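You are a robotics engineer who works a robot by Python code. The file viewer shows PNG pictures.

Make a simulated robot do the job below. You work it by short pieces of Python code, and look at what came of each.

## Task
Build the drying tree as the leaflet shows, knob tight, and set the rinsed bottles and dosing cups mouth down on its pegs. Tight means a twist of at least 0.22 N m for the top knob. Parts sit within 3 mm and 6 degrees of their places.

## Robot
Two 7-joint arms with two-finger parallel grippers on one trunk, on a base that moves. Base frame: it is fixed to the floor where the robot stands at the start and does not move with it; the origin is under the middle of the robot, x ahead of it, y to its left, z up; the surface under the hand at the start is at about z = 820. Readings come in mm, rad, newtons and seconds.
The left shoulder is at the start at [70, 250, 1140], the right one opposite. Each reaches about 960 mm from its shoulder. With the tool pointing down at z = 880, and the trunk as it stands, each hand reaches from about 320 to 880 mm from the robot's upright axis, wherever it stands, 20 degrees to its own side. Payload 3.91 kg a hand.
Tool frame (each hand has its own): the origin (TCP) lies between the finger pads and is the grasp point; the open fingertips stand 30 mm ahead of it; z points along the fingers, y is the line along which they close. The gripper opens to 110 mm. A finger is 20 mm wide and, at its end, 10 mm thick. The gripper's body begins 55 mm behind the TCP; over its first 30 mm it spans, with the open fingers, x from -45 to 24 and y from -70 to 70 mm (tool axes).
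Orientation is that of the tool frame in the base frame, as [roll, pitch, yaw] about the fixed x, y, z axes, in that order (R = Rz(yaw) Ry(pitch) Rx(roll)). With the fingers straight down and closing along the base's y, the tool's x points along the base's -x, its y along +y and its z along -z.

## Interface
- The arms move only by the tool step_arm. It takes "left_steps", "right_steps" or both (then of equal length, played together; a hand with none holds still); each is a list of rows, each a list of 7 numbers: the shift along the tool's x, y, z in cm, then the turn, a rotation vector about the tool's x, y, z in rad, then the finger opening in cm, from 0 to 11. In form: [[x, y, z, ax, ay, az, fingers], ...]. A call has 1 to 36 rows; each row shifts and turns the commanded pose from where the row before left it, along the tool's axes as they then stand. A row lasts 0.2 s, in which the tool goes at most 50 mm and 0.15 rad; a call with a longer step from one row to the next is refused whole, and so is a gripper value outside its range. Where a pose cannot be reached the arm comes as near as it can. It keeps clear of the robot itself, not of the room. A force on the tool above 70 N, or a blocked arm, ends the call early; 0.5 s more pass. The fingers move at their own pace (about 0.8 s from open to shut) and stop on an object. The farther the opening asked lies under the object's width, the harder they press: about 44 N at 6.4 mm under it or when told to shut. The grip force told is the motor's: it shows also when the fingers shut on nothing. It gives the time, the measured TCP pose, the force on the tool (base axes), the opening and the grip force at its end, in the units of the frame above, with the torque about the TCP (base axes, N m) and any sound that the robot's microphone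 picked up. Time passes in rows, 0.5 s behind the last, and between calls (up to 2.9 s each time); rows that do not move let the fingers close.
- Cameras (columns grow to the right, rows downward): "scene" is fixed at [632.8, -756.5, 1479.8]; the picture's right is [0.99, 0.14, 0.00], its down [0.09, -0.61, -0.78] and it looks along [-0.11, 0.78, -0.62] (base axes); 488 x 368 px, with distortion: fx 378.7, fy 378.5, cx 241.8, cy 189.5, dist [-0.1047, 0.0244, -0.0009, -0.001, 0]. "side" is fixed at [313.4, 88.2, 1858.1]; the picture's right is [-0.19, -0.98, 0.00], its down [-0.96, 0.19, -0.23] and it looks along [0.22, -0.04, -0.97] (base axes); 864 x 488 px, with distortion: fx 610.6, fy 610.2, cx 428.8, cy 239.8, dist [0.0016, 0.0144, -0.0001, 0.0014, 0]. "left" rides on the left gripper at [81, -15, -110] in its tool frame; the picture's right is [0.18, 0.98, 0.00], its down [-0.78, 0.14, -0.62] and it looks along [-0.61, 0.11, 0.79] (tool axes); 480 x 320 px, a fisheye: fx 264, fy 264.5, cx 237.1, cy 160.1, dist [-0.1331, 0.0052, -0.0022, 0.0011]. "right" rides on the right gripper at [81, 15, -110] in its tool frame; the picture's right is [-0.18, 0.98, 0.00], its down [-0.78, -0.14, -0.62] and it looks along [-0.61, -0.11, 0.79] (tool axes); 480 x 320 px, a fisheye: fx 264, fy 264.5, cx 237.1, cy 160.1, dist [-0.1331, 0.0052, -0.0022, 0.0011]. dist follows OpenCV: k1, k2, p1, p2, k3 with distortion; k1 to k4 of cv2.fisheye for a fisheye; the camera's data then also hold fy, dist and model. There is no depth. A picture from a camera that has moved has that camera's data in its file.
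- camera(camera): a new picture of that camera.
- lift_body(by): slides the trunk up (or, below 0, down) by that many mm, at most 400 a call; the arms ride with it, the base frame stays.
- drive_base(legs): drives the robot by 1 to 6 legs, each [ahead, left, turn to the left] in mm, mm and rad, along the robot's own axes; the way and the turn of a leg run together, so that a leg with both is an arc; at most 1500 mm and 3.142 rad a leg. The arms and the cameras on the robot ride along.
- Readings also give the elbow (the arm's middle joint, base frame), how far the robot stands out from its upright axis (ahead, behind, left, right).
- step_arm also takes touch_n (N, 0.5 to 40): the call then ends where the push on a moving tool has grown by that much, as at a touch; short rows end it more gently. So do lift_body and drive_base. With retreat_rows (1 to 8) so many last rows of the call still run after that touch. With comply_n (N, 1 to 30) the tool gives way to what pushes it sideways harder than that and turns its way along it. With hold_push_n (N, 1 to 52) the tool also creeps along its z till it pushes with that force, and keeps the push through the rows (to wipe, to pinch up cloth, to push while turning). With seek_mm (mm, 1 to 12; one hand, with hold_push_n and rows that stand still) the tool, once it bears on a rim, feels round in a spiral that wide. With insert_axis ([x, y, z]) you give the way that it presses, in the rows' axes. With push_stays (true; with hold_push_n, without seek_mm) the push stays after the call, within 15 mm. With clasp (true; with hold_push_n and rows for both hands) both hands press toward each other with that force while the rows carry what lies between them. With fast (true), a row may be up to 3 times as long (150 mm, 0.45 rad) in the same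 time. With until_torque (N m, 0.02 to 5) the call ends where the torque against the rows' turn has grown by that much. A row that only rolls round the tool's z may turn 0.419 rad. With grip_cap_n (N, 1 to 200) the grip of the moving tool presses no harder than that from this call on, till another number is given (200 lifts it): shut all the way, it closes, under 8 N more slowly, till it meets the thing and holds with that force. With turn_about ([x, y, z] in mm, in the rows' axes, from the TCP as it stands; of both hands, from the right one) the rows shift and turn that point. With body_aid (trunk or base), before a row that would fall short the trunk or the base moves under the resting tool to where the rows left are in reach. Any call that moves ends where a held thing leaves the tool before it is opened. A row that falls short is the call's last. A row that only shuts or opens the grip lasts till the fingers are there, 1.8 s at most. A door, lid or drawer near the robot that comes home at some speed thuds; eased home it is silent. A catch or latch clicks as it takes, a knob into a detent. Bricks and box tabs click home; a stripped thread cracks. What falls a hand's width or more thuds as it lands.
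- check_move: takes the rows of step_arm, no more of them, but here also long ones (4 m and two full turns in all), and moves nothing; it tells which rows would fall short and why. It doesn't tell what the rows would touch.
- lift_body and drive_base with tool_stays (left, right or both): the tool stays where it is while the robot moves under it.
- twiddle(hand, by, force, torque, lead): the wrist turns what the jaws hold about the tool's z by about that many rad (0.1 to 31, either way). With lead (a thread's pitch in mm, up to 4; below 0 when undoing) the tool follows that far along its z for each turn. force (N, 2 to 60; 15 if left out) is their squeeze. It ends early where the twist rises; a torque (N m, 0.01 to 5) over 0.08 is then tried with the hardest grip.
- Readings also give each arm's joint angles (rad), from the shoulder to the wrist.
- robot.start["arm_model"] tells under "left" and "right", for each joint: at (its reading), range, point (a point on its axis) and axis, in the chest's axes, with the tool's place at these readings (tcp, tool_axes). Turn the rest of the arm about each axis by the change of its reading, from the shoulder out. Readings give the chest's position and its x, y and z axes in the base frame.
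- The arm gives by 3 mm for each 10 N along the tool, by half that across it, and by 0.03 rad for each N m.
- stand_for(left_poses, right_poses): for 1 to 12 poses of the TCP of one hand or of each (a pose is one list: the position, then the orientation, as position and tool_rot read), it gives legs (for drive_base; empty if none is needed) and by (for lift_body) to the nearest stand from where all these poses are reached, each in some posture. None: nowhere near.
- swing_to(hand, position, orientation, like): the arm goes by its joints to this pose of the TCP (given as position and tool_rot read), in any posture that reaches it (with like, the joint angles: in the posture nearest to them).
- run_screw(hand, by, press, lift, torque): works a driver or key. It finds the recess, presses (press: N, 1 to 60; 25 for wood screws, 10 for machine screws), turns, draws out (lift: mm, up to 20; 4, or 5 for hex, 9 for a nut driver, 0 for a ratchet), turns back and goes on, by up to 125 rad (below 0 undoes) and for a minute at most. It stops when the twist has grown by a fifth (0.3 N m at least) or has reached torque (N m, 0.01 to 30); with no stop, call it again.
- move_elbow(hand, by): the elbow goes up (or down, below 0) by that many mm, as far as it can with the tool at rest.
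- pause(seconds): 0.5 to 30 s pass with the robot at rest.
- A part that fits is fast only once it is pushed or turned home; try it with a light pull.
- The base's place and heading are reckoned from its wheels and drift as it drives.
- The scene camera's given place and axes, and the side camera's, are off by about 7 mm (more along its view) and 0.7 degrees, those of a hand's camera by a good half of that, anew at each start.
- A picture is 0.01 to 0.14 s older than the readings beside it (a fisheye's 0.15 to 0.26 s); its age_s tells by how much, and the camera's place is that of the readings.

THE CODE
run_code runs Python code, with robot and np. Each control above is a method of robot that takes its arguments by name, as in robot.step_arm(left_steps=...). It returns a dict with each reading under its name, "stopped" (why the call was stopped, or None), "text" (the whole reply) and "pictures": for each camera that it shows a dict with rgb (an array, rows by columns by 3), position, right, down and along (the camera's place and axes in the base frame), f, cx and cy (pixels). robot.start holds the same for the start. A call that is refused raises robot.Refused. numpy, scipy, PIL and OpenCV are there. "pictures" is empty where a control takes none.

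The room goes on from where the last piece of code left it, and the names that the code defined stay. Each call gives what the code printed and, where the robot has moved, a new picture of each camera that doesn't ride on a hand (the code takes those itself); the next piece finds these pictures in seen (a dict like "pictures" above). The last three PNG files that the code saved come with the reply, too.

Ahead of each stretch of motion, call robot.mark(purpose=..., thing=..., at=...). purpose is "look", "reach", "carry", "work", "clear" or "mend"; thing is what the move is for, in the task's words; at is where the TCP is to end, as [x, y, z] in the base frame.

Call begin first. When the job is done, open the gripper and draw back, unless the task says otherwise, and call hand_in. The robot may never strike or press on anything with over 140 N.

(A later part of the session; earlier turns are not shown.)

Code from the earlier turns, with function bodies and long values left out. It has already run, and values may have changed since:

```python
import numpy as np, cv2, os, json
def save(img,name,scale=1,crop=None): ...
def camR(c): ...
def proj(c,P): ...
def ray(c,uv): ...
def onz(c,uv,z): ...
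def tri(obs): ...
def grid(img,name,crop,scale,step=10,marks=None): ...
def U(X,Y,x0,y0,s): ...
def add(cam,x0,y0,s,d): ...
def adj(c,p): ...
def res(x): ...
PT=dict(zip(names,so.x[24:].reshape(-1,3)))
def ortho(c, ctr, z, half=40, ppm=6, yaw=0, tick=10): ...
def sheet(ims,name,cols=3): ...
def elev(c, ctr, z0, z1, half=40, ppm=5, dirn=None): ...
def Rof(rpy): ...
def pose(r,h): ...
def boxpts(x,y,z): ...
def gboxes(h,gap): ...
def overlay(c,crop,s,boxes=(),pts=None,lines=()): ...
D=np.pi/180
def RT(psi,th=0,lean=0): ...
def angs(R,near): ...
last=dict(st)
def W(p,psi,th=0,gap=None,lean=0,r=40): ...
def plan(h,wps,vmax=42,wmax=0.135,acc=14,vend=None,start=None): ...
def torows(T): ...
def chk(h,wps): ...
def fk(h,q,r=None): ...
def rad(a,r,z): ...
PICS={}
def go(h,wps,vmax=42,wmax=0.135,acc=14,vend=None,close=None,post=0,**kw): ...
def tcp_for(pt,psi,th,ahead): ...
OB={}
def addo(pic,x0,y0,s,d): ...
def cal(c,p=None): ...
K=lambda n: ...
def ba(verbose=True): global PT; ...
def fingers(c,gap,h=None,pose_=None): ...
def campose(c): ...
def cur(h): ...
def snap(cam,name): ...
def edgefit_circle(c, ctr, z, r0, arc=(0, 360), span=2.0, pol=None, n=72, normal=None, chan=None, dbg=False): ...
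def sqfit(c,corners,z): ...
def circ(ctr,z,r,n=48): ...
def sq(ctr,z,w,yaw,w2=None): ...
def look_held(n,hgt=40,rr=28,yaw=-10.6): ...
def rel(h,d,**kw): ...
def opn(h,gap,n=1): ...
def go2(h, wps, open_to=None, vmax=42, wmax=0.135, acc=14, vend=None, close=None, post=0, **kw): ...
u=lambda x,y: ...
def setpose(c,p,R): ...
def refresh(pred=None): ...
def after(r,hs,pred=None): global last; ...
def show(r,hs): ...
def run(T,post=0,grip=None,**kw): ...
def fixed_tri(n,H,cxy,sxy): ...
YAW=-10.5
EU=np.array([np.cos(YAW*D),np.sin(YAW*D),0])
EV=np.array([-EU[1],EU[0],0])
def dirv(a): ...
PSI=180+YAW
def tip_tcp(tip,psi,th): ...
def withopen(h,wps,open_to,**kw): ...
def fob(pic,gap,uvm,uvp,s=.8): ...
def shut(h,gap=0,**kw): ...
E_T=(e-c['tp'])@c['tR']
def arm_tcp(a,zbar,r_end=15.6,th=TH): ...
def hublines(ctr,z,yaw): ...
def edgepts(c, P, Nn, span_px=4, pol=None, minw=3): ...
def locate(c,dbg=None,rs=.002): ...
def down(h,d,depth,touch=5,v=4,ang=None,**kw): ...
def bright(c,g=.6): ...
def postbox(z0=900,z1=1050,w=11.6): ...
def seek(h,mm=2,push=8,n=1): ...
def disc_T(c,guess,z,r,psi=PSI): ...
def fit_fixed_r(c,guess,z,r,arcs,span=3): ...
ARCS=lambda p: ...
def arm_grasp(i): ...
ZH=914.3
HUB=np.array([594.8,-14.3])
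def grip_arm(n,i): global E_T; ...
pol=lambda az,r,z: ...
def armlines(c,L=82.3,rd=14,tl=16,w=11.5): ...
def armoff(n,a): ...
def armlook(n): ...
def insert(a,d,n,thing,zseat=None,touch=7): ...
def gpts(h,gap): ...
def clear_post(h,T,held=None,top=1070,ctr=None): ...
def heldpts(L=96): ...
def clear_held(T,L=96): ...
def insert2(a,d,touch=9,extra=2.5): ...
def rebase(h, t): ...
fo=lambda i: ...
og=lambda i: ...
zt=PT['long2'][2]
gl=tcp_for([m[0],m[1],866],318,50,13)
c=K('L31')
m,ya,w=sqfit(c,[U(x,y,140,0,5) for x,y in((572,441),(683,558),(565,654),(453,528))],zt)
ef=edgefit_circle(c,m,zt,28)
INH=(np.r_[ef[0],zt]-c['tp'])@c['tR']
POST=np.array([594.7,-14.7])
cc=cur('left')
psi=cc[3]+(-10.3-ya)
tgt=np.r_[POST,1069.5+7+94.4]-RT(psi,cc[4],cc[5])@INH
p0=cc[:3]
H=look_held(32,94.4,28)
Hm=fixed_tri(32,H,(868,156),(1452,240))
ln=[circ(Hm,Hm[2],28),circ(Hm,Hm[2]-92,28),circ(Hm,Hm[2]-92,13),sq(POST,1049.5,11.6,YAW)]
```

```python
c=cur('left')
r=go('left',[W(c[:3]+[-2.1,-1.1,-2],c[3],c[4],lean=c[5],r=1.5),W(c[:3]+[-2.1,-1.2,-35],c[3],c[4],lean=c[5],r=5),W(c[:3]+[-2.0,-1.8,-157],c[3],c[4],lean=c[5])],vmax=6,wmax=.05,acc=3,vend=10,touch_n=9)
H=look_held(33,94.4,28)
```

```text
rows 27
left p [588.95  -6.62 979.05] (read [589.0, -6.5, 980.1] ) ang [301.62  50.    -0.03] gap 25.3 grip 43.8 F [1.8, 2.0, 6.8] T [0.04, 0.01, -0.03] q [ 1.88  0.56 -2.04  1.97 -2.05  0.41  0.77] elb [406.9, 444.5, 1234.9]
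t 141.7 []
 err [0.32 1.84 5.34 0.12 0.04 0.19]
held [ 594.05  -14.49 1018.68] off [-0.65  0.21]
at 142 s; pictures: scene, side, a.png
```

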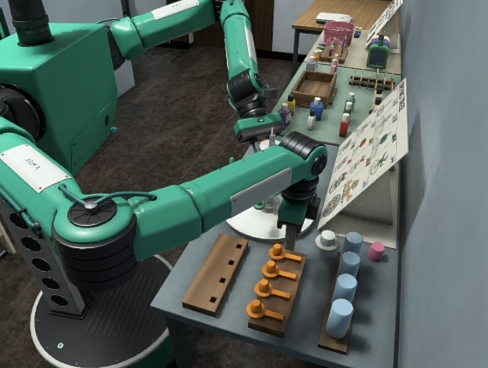

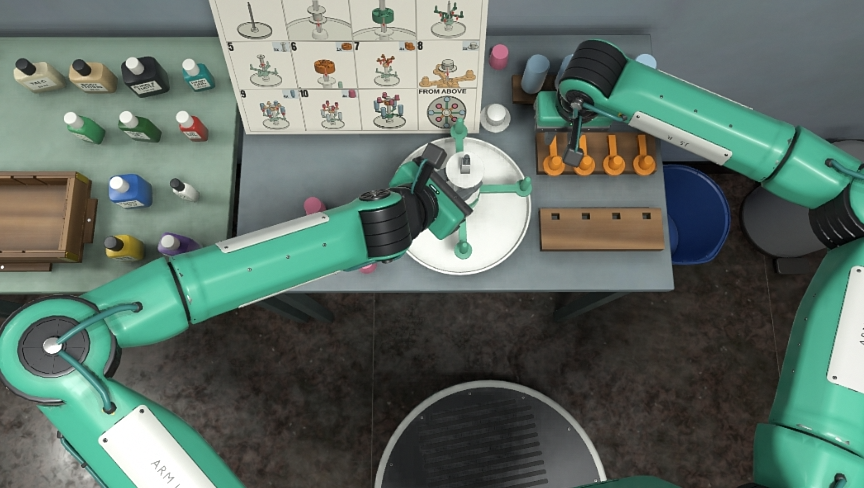

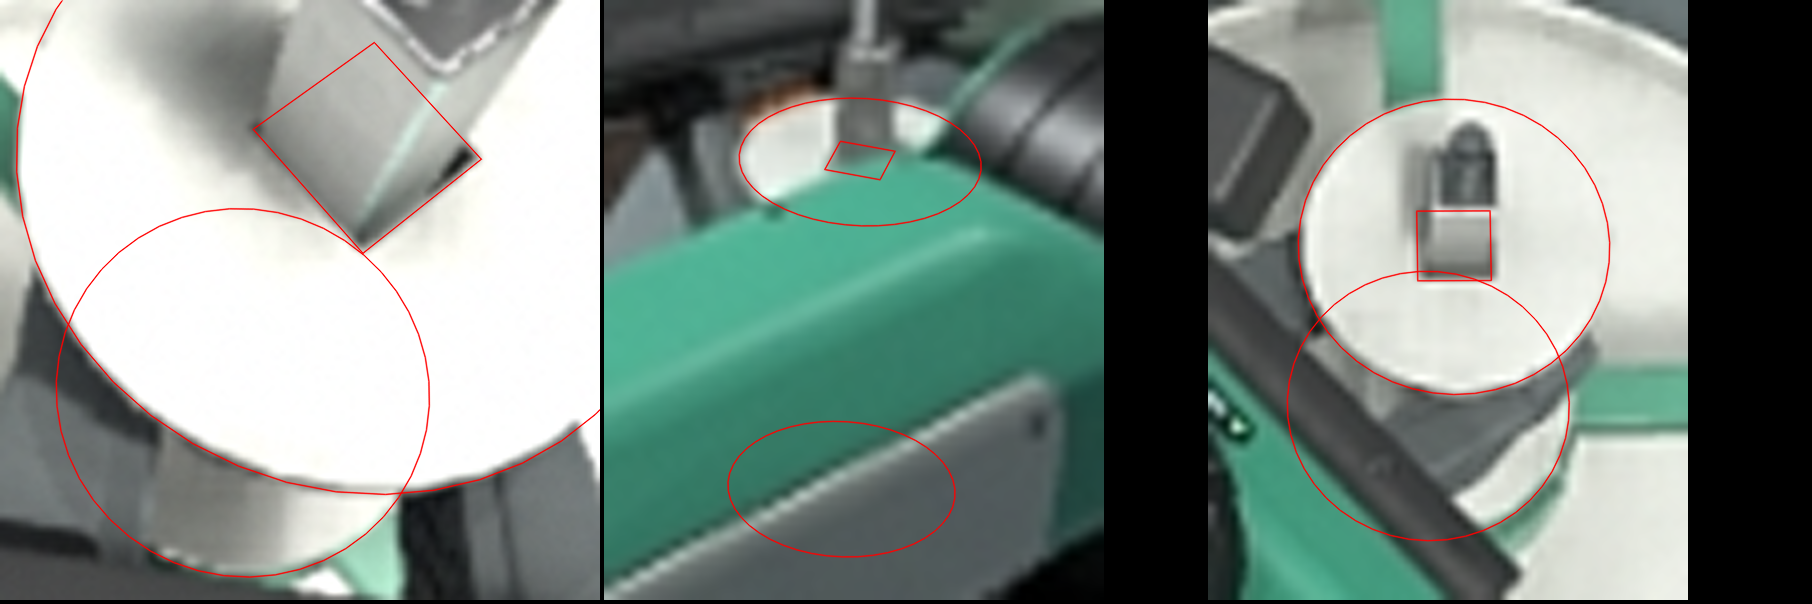

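```python
rebase('left',[588.7,-7.8,975.5,301.5,50,-.1]); c=cur('left'); zt_=RT(302,50)[:,2]
g=tcp_for([PT['oh'][0],PT['oh'][1],843],302,50,13); hov=g+[-4,7,45]
robot.mark(purpose='reach',thing='orange hub',at=list(g))
r=go2('left',[W(c[:3]-zt_*75,302,50,50,r=35),W(hov+[0,-25,45],302,50,74,r=45),W(hov,302,50,74)],open_to=44,vend=9)
snap('left','L34'); snap('side','S34'); snap('scene','C34')
save(overlay(K('L34'),(140,40,380,210),5,pts=[PT['oh']]),'a.png')
```

```text
rows 14
left p [546.22 324.72 897.02] (read [545.9, 324.8, 898.2] ) ang [302.13  50.02  -0.06] gap 74.3 grip 0.1 F [-0.5, -1.0, -0.5] T [-0.01, -0.01, -0.03] q [ 1.67  1.36 -2.03  1.97 -1.04  0.48 -0.85] elb [175.8, 638.0, 1149.1]
t 146.3 []
 err [ 0.11  0.25  0.67  0.13  0.02 -0.06]
at 146 s; pictures: scene, side, a.png
```

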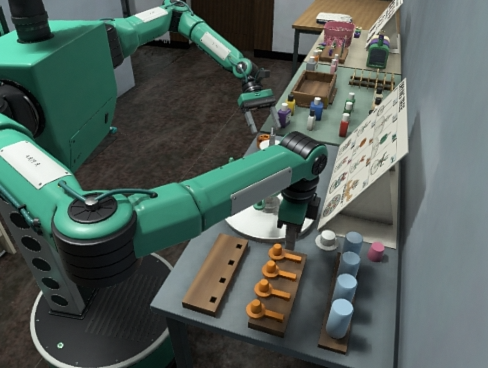

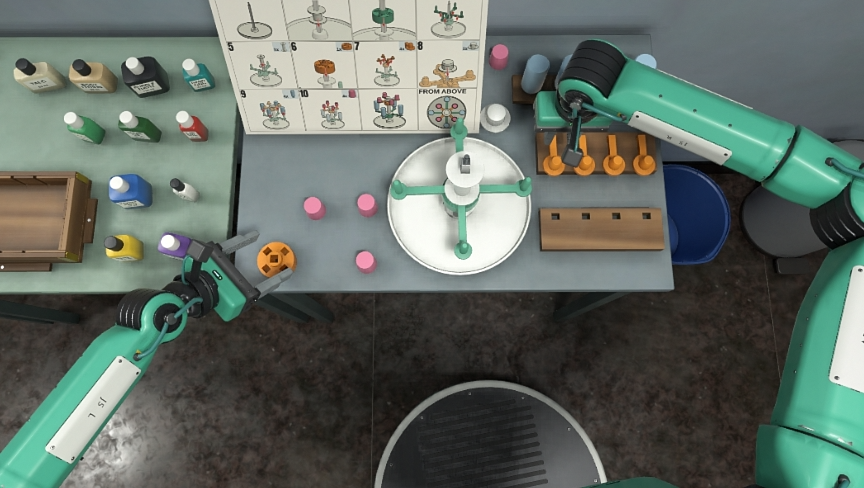

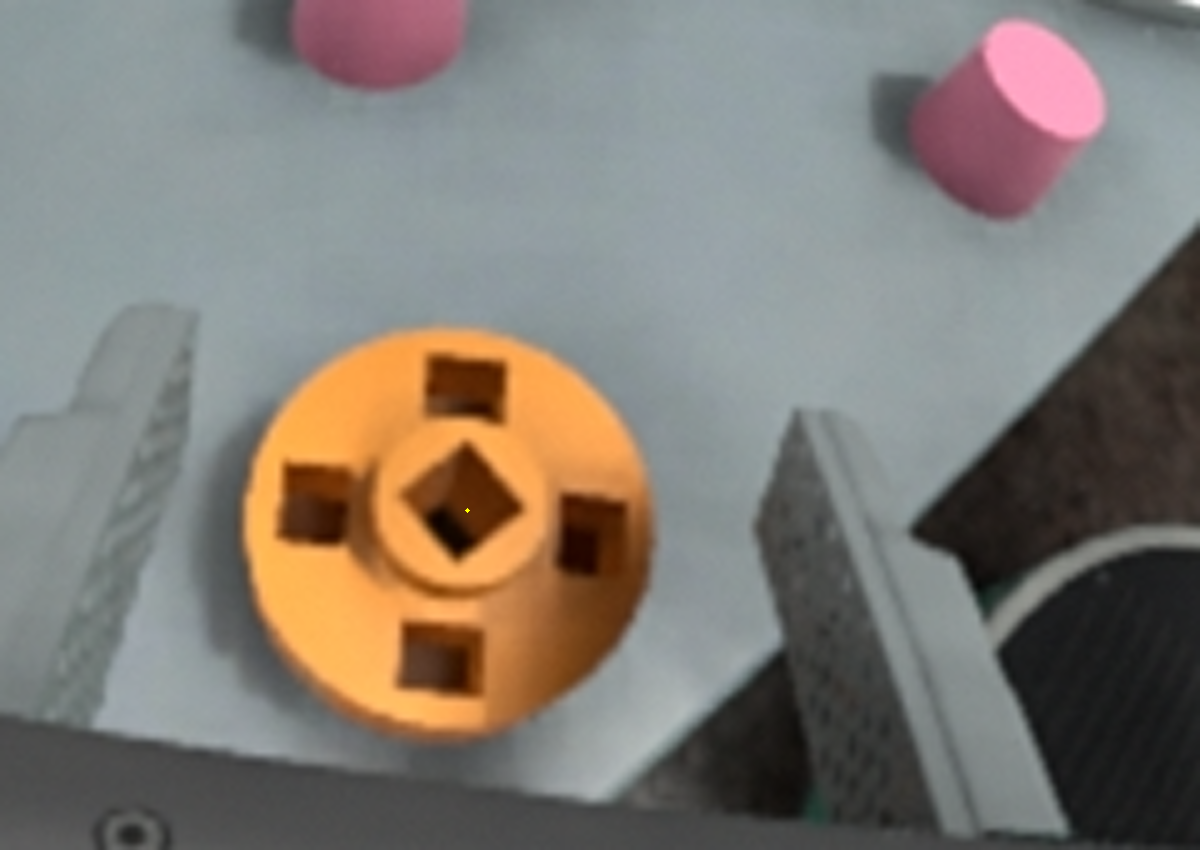

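```python
c=K('L34'); zt=854.8
m,ya,w=sqfit(c,[u_ for u_ in (U(x,y,140,40,5) for x,y in((466,438),(527,509),(457,565),(398,495)))],zt); print(m,ya,w)
g=tcp_for([m[0],m[1],843.5],302,50,13)
r=go('left',[W(g+[-1,1,20],302,50,72,r=15),W(g,302,50,72)],vmax=25,acc=8,close=48,grip_cap_n=35)
snap('left','L35'); save(overlay(K('L35'),(140,40,380,210),5),'a.png')
```

```text
[556.64 308.69] -9.88169875181841 13.068214050061467
rows 6
left p [550.58 316.06 851.73] (read [550.9, 315.4, 851.9] ) ang [301.94  49.94  -0.06] gap 60.6 grip 34.1 F [-0.3, -0.5, 1.5] T [0.04, 0.0, -0.04] q [ 1.56  1.3  -2.02  1.93 -1.02  0.4  -0.92] elb [191.4, 631.3, 1130.6]
t 148.3 []
 err [-0.78 -1.08 -0.13 -0.06 -0.06 -0.06]
at 148 s; pictures: scene, side, a.png
```

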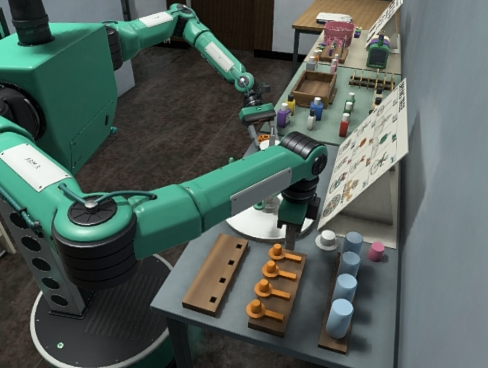

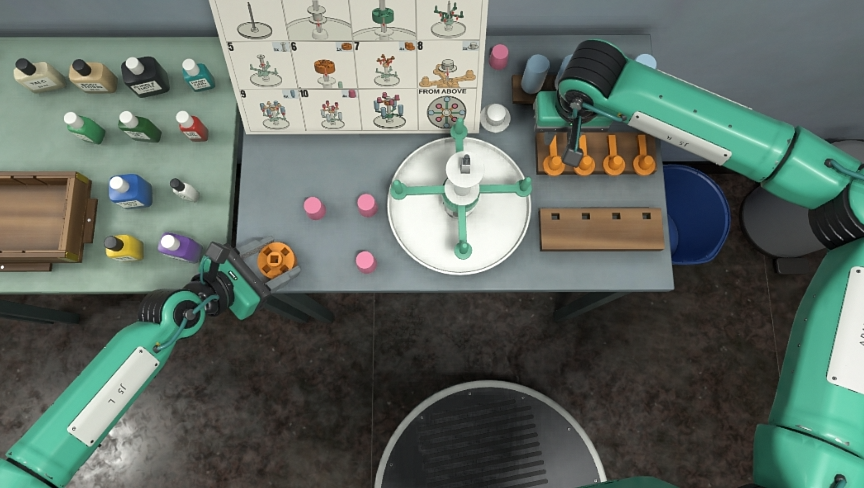

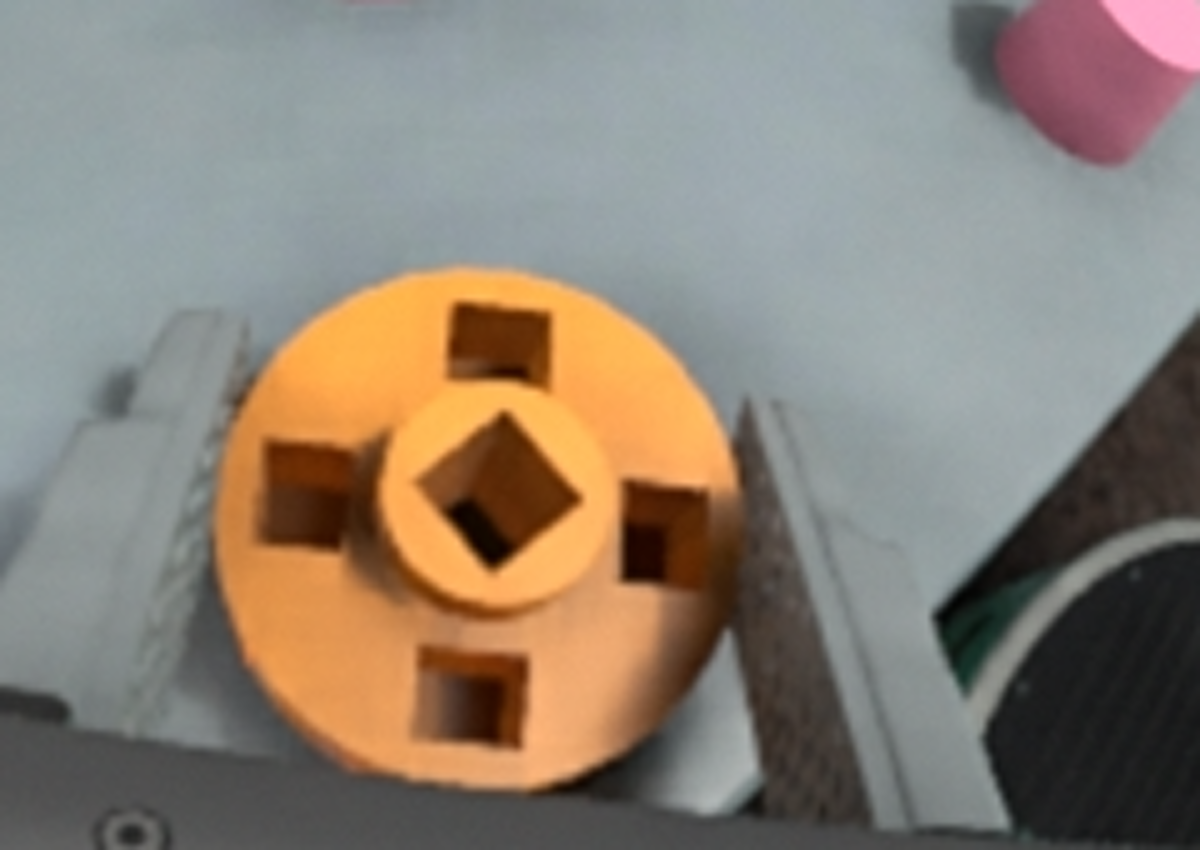

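```python
c=K('L35')
m,ya,w=sqfit(c,[U(x,y,140,40,5) for x,y in((504,407),(586,497),(496,572),(412,482))],zt); print(m,ya,w)
socks=[[(451,301),(551,311),(551,391),(447,380)],[(623,479),(711,488),(708,591),(621,581)],[(418,645),(528,656),(523,750),(412,741)],[(262,439),(358,447),(349,550),(254,542)]]
cs=np.array([onz(c,[U(*p,140,40,5) for p in s],845)[:,:2].mean(0) for s in socks]); d=cs-cs.mean(0); an=np.arctan2(d[:,1],d[:,0])/D; print(cs.mean(0),np.linalg.norm(d,axis=1),an)
ya=np.mean((an+45+45)%90-45); print(ya)
INH=(np.r_[m,zt]-c['tp'])@c['tR']; print(INH); cc=cur('left'); psi=cc[3]+(-10.4-ya)
tgt=np.r_[POST+[-.7,-.7],1069.5+7+35]-RT(psi,cc[4],cc[5])@INH; p0=cc[:3]
robot.mark(purpose='carry',thing='orange hub',at=list(tgt-[0,0,57]))
r=go('left',[W(p0+[0,0,150],psi,50,r=90),W(tgt+[-10,90,14],psi,cc[4],lean=cc[5],r=45),W(tgt+[0,0,14],psi,cc[4],lean=cc[5],r=14),W(tgt,psi,cc[4],lean=cc[5])],vend=7)
H=look_held(36,35,12)
```

```text
[554.87 309.61] -8.920845248475848 12.993249603520768
[554.78 309.72] [20.73 20.85 20.85 20.54] [ -55.34 -145.41  123.81   34.25]
-10.675522975084894
[ 7.33 -0.23  3.94]
rows 16
left p [ 588.92   -8.28 1107.84] (read [588.0, -6.9, 1107.3] ) ang [302.14  49.94   0.18] gap 60.6 grip 33.9 F [-0.1, 0.1, -0.6] T [0.04, 0.01, -0.01] q [ 2.09  0.58 -1.95  1.96 -1.58  0.52  0.5 ] elb [371.8, 454.5, 1307.3]
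t 152.6 []
 err [-0.77  0.69 -0.59 -0.07  0.01  0.24]
held [ 593.24  -14.7  1110.91] off [-1.46 -0.  ]
at 153 s; pictures: scene, side, a.png
```

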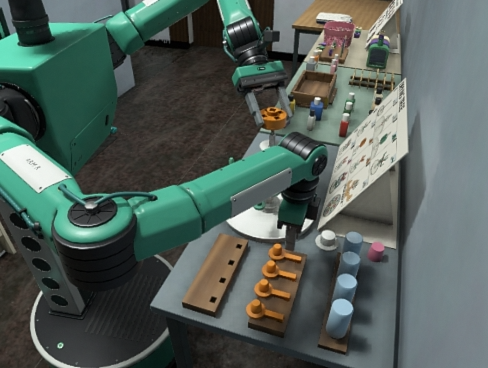

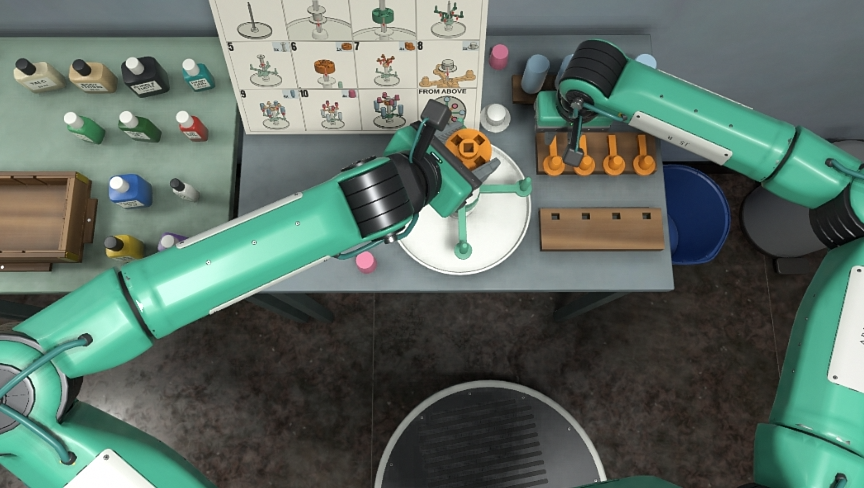

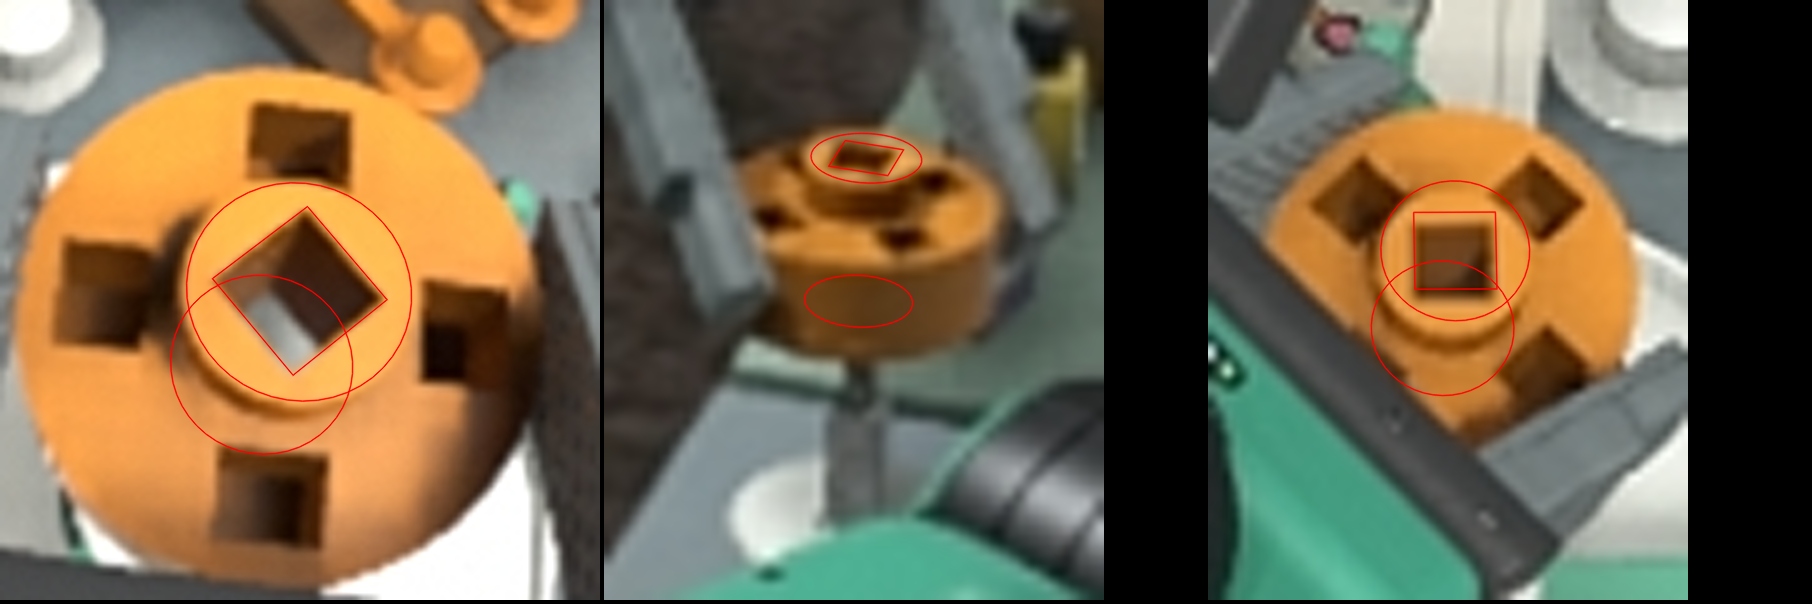

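```python
Hm=fixed_tri(36,H,(862,158),(1453,261))
d=POST-(.8*Hm[:2]+.2*H[:2]); print(d); c=cur('left')
r=go('left',[W(c[:3]+[d[0],d[1],-2],c[3],c[4],lean=c[5],r=1.5),W(c[:3]+[d[0],d[1],-60],c[3],c[4],lean=c[5])],vmax=5,wmax=.05,acc=3,vend=10,touch_n=7)
H=look_held(37,35,12)
```

```text
(array([ 592.05,  -14.09, 1110.27]), [array([-0.1,  0. ]), array([-0.1, -0.2])])
[ 2.41 -0.49]
rows 13
left p [ 590.51   -7.92 1050.55] (read [591.6, -7.0, 1050.6] ) ang [301.95  49.85   0.05] gap 60.6 grip 33.9 F [-3.5, -0.1, 0.9] T [0.0, 0.04, 0.01] q [ 2.    0.57 -2.    1.97 -1.77  0.47  0.6 ] elb [384.9, 453.1, 1278.6]
t 155.8 ["stopped in row 13 (left hand): the force on the tool changed by as much as was asked; the commanded pose now lies on the row's line, as far along as the tool got"]
 err [-0.82  0.86  2.71 -0.19 -0.1  -0.13]
held [ 594.8   -14.36 1053.61] off [0.1  0.34]
at 156 s; pictures: scene, side, a.png
```

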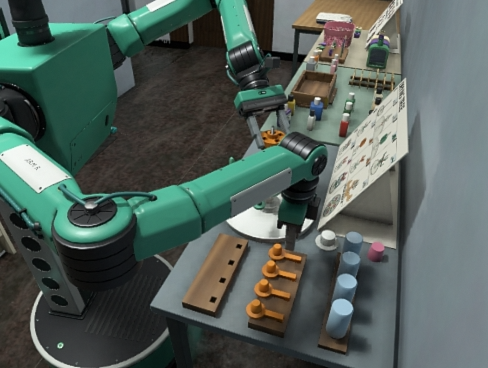

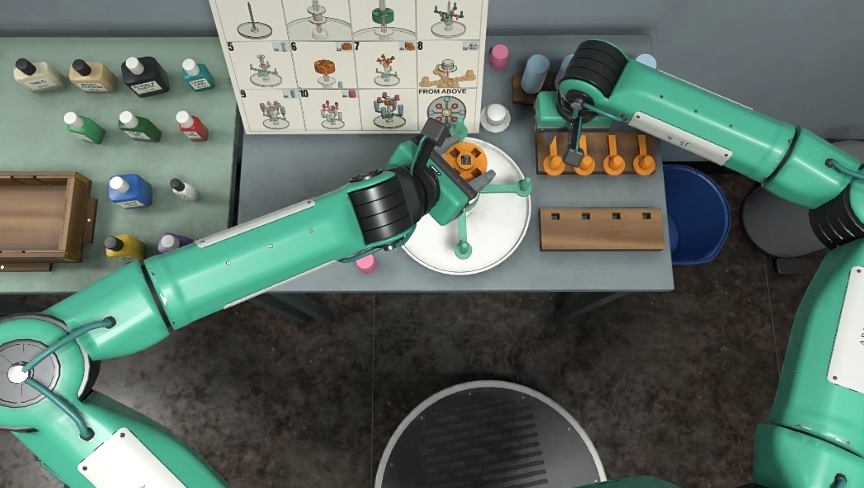

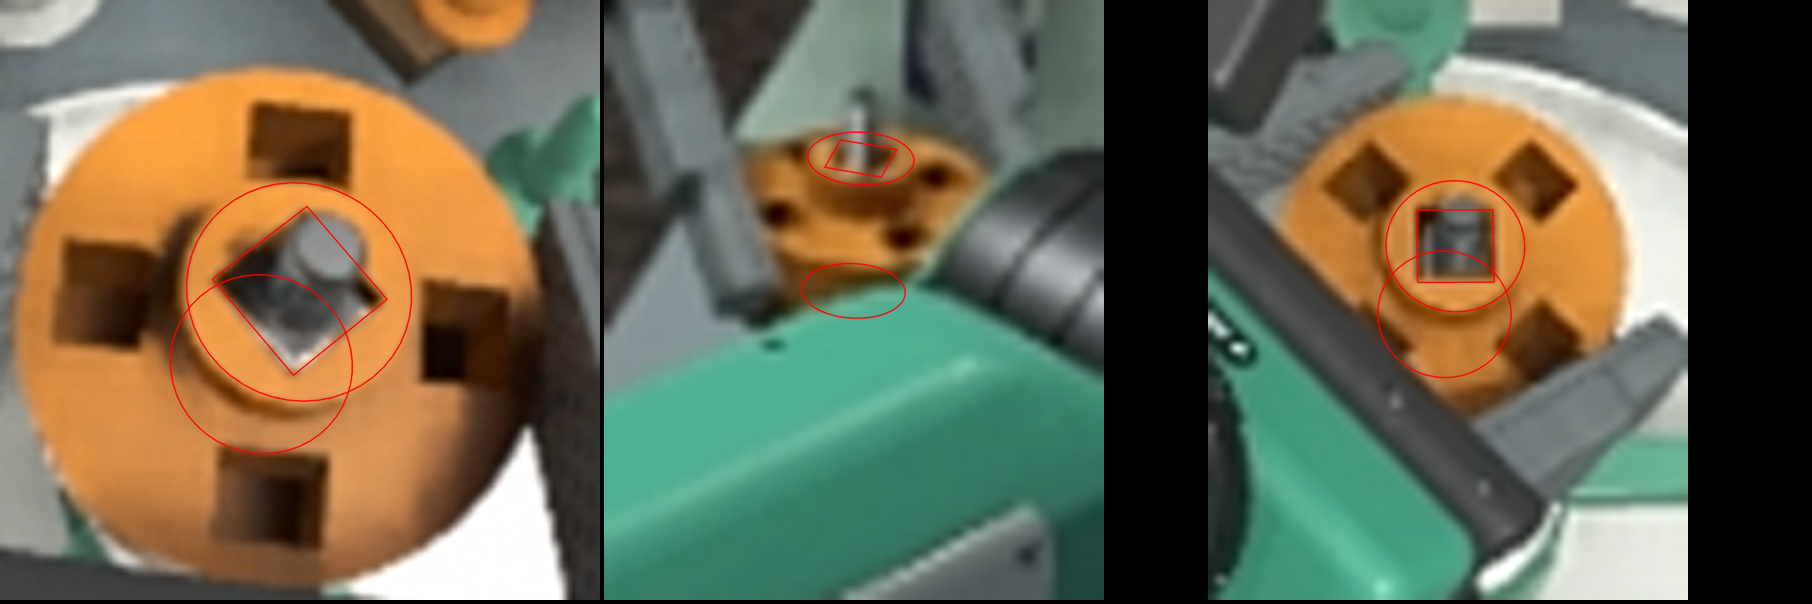

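```python
ZO=1043.8
for a_ in (214.5,124.5,34.5,-55.5):
    p=np.r_[HUB,0]+dirv(a_)*40
    print(a_,chk('right',[W(og(1),PSI,0),W(og(1)+[0,0,260],PSI,0),W(p+[0,0,1135],a_,0),W(p+[0,0,1076],a_,0)])['text'])
c=K('R30')
uu=lambda x,y:U(x-804,y,120,20,4)
for z in (850.8,):
    print('end1',onz(c,[uu(1279,410),uu(1339,403)],z),'end2',onz(c,[uu(1033,455),uu(1083,446)],z))
d1=onz(c,uu(1256,143),848)
for z in (846,848,850.8): print(z,edgefit_circle(c,d1,z,18,arc=(PSI-130,PSI+130)))
addo('R30',120,20,4,dict(o2=(950-804,252),o1=(1254-804,182)))
print(tri([(K(n),uv) for n,uv in OB['o2']]))
sheet([ortho(K(n),PT['f1']-EU*30,850.8,50,5,YAW*D) for n in('R30','S29','R0')],'a.png',3)
```

```text
214.5 every row is in reach
124.5 right hand would fall short: row 5 (row 5: the arm would meet the other arm; short by 29.0 mm and 0.0 rad; the last pose is in reach with the trunk moved by -50.0 mm; with body_aid the robot looks for a place from which the rows are in reach)
34.5 every row is in reach
-55.5 every row is in reach
end1 [[ 681.88 -204.97  850.8 ]
 [ 684.54 -193.43  850.8 ]] end2 [[ 672.94 -255.81  850.8 ]
 [ 675.04 -244.97  850.8 ]]
846 (array([ 630.54, -190.  ]), np.float64(19.11936023493355), np.float64(0.1355768850971213), np.int64(72))
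848 (array([ 630.04, -189.77]), np.float64(18.925755734363413), np.float64(0.11063596582995316), np.int64(72))
850.8 (array([ 629.33, -189.43]), np.float64(18.633941504839918), np.float64(0.10304997992388998), np.int64(72))
(array([ 620.99, -240.26,  870.7 ]), [array([0.4, 0.1]), array([-0.3,  0.6]), array([0.6, 0.7]), array([ 0.9, -0.1])])
at 156 s; pictures: scene, side, a.png
```

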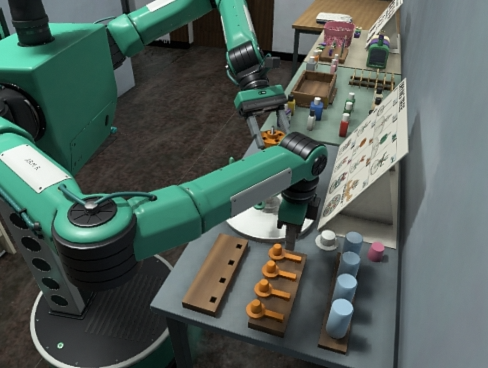

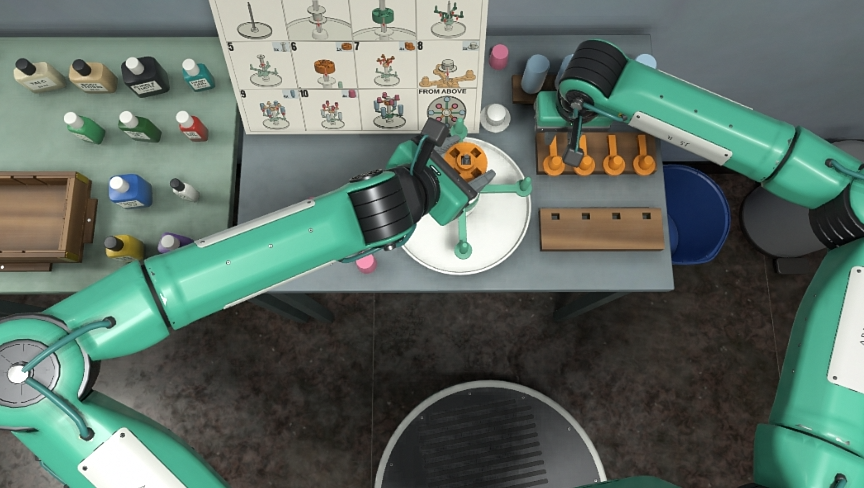

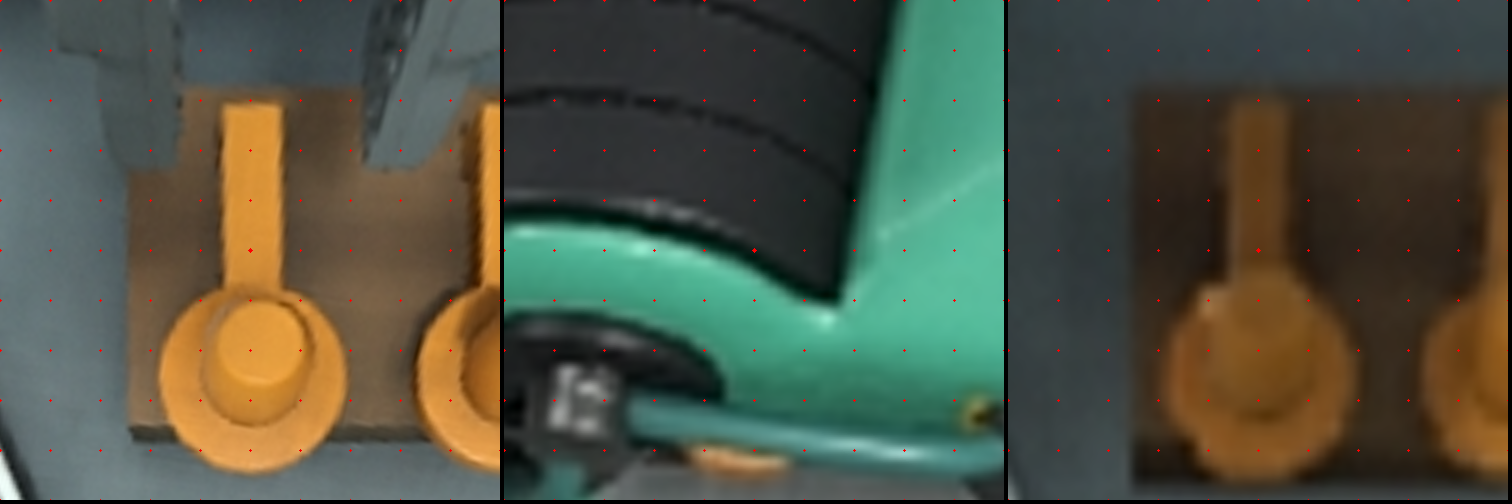

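```python
TH=0
c=cur('left')
TL=withopen('left',[W(c[:3]-zt_*60,302,50,74,r=35),W((590,290,975),302,30,50)],74)
D1=np.array([630.0,-189.8,848]); 
g=np.r_[(D1+EU*32)[:2],873.0]
TR=plan('right',[W(g,PSI,0,26)],vmax=12,acc=5,vend=3)
TR=np.vstack([np.repeat(TR[:1],len(TL)-len(TR),0),TR])
robot.mark(purpose='reach',thing='orange arm 1',at=list(g))
r=run(dict(left=TL,right=TR))
snap('right','R38'); snap('side','S38'); snap('scene','C38')
sheet([overlay(K('R38'),(170,50,330,200),4),overlay(K('S38'),(440,135,492,190),11)],'a.png',2)
print(fit_fixed_r(K('R38'),D1,848,18.9,ARCS(PSI)))
```

```text
rows 12
left p [589.74 289.39 975.12] (read [588.7, 289.5, 975.6] ) ang [302.03  30.06   0.14] gap 49.6 grip 0.0 F [0.3, -0.3, -0.6] T [0.01, -0.03, 0.0] q [ 1.99  1.1  -2.1   1.91 -1.28  0.86 -0.35] elb [248.9, 595.7, 1212.0]
right p [ 661.63 -194.92  873.47] (read [660.3, -195.0, 872.6] ) ang [169.61  -0.     0.05] gap 26.6 grip 0.0 F [1.0, 0.1, -0.4] T [-0.01, 0.02, 0.01] q [ 1.5   0.61 -1.66  1.49 -1.62  1.44 -2.08] elb [406.0, -463.1, 1115.5]
t 158.9 []
 err [-0.26 -0.61  0.12  0.03  0.06  0.14]
 err [ 0.17  0.71  0.47  0.11 -0.    0.05]
(array([ 631.01, -189.49,  848.  ]), np.float64(0.2080756165095134), np.int64(60))
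at 159 s; pictures: scene, side, a.png
```

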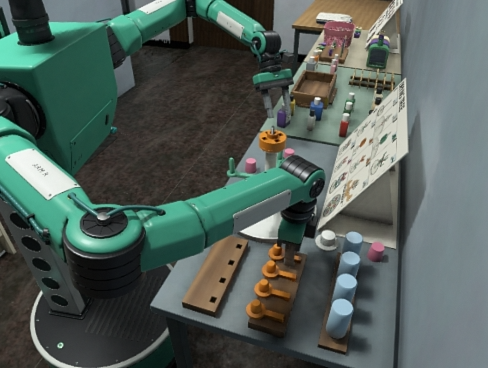

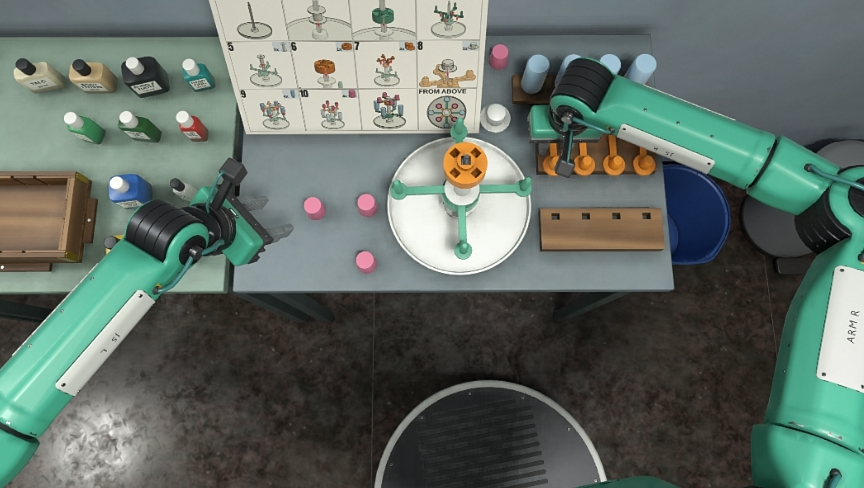

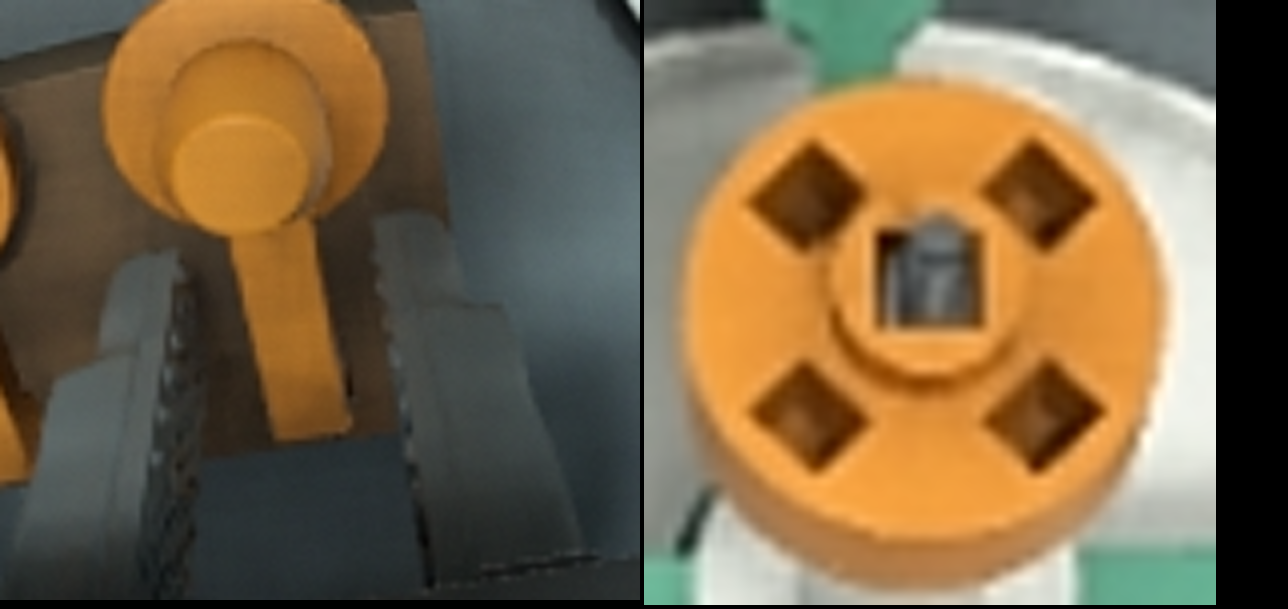

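```python
def ohub(n,pts,z=ZO):
    cs=onz(K(n),[U(x-644,y,440,135,11) for x,y in pts],z)[:,:2]; m=cs.mean(0); d=cs-m; an=np.arctan2(d[:,1],d[:,0])/D
    print(m,np.linalg.norm(d,axis=1),an); return m,np.mean((an+90)%90-45)
OH,OY=ohub('S38',[(809,196),(1039,195),(810,416),(1045,415)]); print(OH,OY)
def grip_or(n,i):
    global E_T
    shut('right',0); assert 8<last['right_finger_gap']<14
    c=snap('right','R%d'%n); gs=D1-EV*52.1*(i-1)
    d=fit_fixed_r(K('R%d'%n),gs,848,18.9,ARCS(PSI)); e=d[0]+EU*54+[0,0,2.8]; E_T=(e-c['tp'])@c['tR']; print('disc',d,'E_T',E_T); E_T[1]=0
grip_or(39,1)
HUBG=HUB.copy(); HUB=OH.copy(); ZHG=ZH; ZH=ZO
def arm_tcp(a,zbar,r_end=15.5): return np.r_[HUB,zbar]+dirv(a)*r_end-RT(a,0)@E_T
def armlines(c,L=54,rd=18.9,tl=16,w=11.5):
    Rb=c['tR']; e0=c['tp']+c['tR']@E_T; Rb=Rb@np.diag([1,-1,-1.])
    B=[e0+boxpts((0,L-rd),(-w/2,w/2),(-10,0))@Rb.T, e0+boxpts((0,10),(-5,5),(-10-tl,-10))@Rb.T]
    return B,[e0+circ((L,0),-2.8,rd)@Rb.T]
a=OY+225; p0=cur('right')[:3]; tg=arm_tcp(a,ZH+10+24)
robot.mark(purpose='carry',thing='orange arm 1',at=list(arm_tcp(a,ZH+10)))
wp=[W(p0+[0,0,30],PSI,0,r=1),W(np.r_[p0[:2],1090],PSI+10,0,r=80),W(tg+[0,0,22]+dirv(a+40)*22,a,0,r=22),W(tg,a,0)]
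T=plan('right',wp,acc=10,vend=6); print(len(T)); 
r=run(dict(right=T))
def orlook(n):
    c=snap('right','R%d'%n); snap('scene','C%d'%n); snap('side','S%d'%n)
    e0=c['tp']+c['tR']@E_T; print('bar end',e0,'radius',np.linalg.norm(e0[:2]-HUB))
    B,ln=armlines(c); ln+=hublines(HUB,ZH,OY+45); u=proj(K('C%d'%n),e0)[0].astype(int); cr=(u[0]-30,u[1]-28,u[0]+30,u[1]+32)
    sheet([overlay(bright(K('C%d'%n),.7),cr,10,boxes=B,lines=ln),overlay(bright(K('R%d'%n),.7),(190,70,320,190),5,boxes=B[:1],lines=ln+[circ(HUB,ZH+10,12),circ(POST,1069.5,3)]),overlay(K('S%d'%n),(438,130,498,190),10,boxes=B[:1],lines=ln)],'a.png',3)
orlook(40); d=armoff(40,a)
```

```text
[595.4  -14.68] [20.82 20.84 20.99 20.96] [  34.19  -55.38  124.23 -145.41]
[595.4  -14.68] -10.593830122296469
right p [ 661.91 -194.74  873.47] (read [660.6, -195.4, 872.1] ) ang [169.67   0.02   0.1 ] gap 10.7 grip 44.2 F [-0.4, -0.4, -0.8] T [-0.04, -0.03, -0.01] q [ 1.49  0.61 -1.66  1.49 -1.62  1.44 -2.08] elb [406.0, -463.1, 1115.5]
t 159.6 []
disc (array([ 631.91, -189.34,  848.  ]), np.float64(0.22877327713864046), np.int64(60)) E_T [-23.52  -0.19  22.66]
16
rows 15
right p [ 563.56  -37.09 1099.63] (read [562.2, -36.1, 1097.8] ) ang [214.35   0.07  -0.02] gap 10.7 grip 44.1 F [0.1, 0.5, -0.9] T [0.01, -0.01, -0.02] q [ 1.78  0.38 -1.46  1.65 -1.36  1.74 -2.45] elb [437.5, -382.3, 1224.8]
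t 162.8 []
 err [ 0.35 -0.36 -0.83 -0.06  0.07 -0.02]
bar end [ 582.95  -23.83 1076.94] radius 15.448200882169113
locate [-2.12 -3.05  2.48] [ 0.01  0.06 -0.  ] n 131 med 0.03135196400273451
to go [  1.89   3.49 -25.6 ] radial -3.5323356909684915 tang -1.815769722617234
at 163 s; pictures: scene, side, a.png
```

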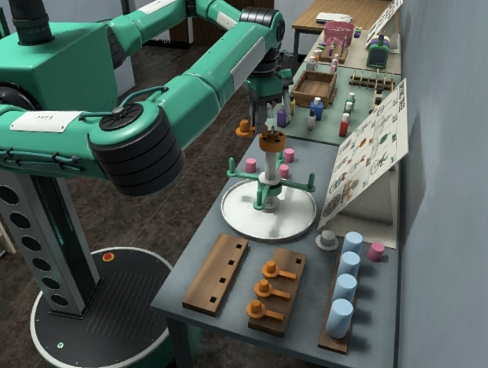

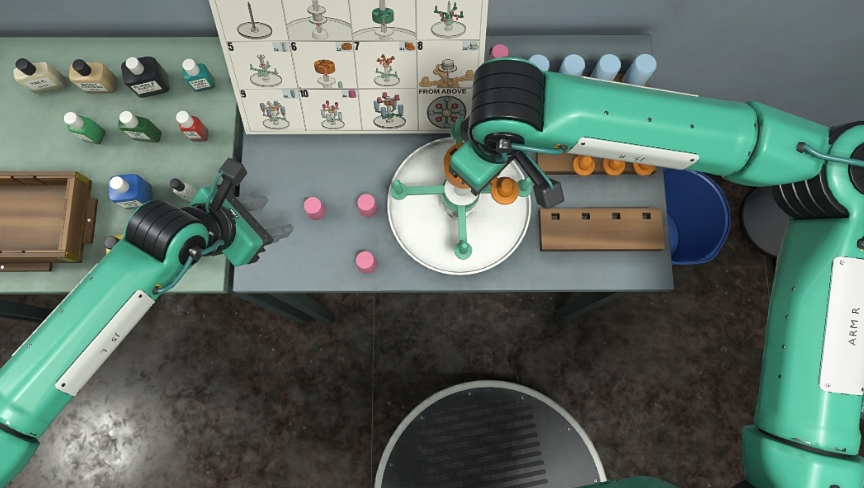

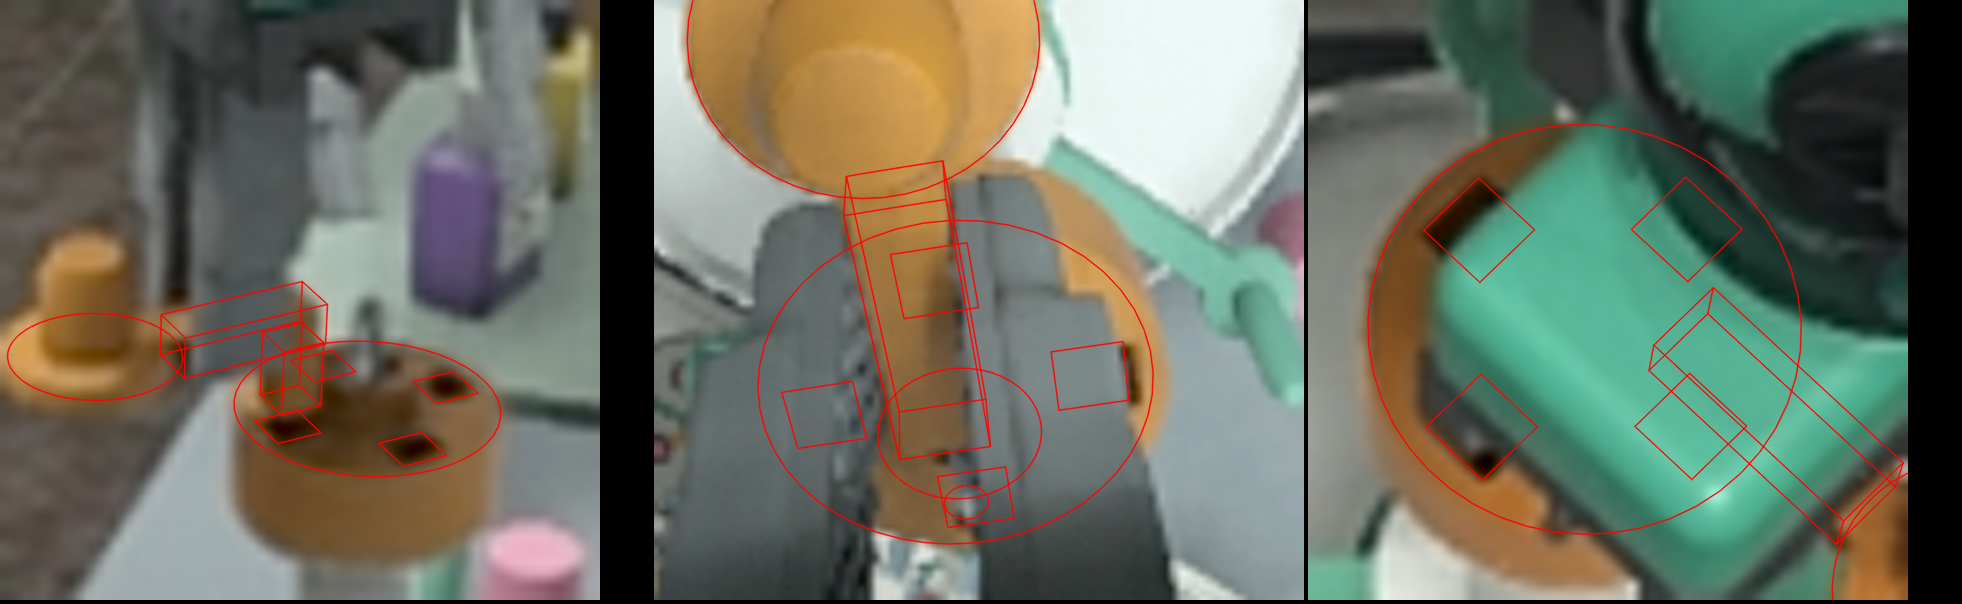

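```python
def pegviews(n):
    c=PICS['R%d'%n]; e0=c['tp']+c['tR']@E_T; pg=e0+c['tR'][:,0]*54; top=pg+[0,0,19.8]
    ln=[circ(pg,pg[2]-2.8,18.9),circ(top,top[2],7.7)]
    u=proj(K('C%d'%n),pg)[0].astype(int); v=proj(K('S%d'%n),pg)[0].astype(int)
    cu=(u[0]-15,u[1]-20,u[0]+15,u[1]+12); cv=(v[0]-20,v[1]-22,v[0]+20,v[1]+20)
    sheet([overlay(K('C%d'%n),cu,16,lines=ln),overlay(K('S%d'%n),cv,12,lines=ln),overlay(K('R%d'%n),(185,35,280,125),5,lines=ln)],'b.png',3)
    return pg,top,cu,cv
pg,top,cu,cv=pegviews(40); print(pg,top)
print(edgefit_circle(K('S40'),pg,pg[2]-2.8,18.9,span=3))
```

```text
[ 538.37  -54.29 1077.  ] [ 538.37  -54.29 1096.8 ]
(array([536.48, -54.1 ]), np.float64(19.479374156789646), np.float64(0.21881484629998305), np.int64(62))
at 163 s; pictures: b.png
```

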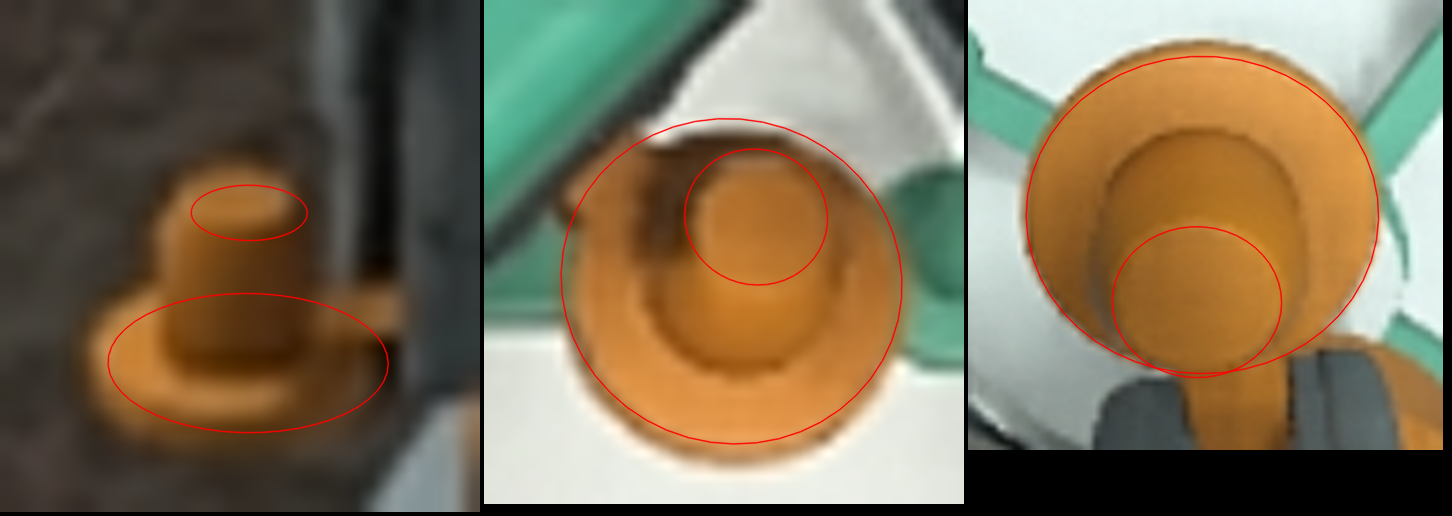

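```python
def pegtri(n,cxy,sxy):
    o=tri([(K('C%d'%n),U(*cxy,cu[0],cu[1],16)),(K('S%d'%n),U(sxy[0]-484,sxy[1],cv[0],cv[1],12))]); print(o,'minus model',o[0]-top); return o[0]-top
err=pegtri(40,(233,197),(762,225))
c=PICS['R40']; e0=c['tp']+c['tR']@E_T
dfix=np.r_[HUB,ZH+10]+dirv(a)*15.6-(e0+err*[1,1,.7]); print(dfix,dfix@dirv(a),dfix@dirv(a+90))
```

```text
(array([ 536.44,  -54.38, 1099.01]), [array([ 0.1, -0. ]), array([0.1, 0.1])]) minus model [-1.93 -0.09  2.21]
[  1.5    0.42 -24.68] -1.4779583129718679 0.4987295156247327
at 163 s; pictures: none, as the robot has not moved
```

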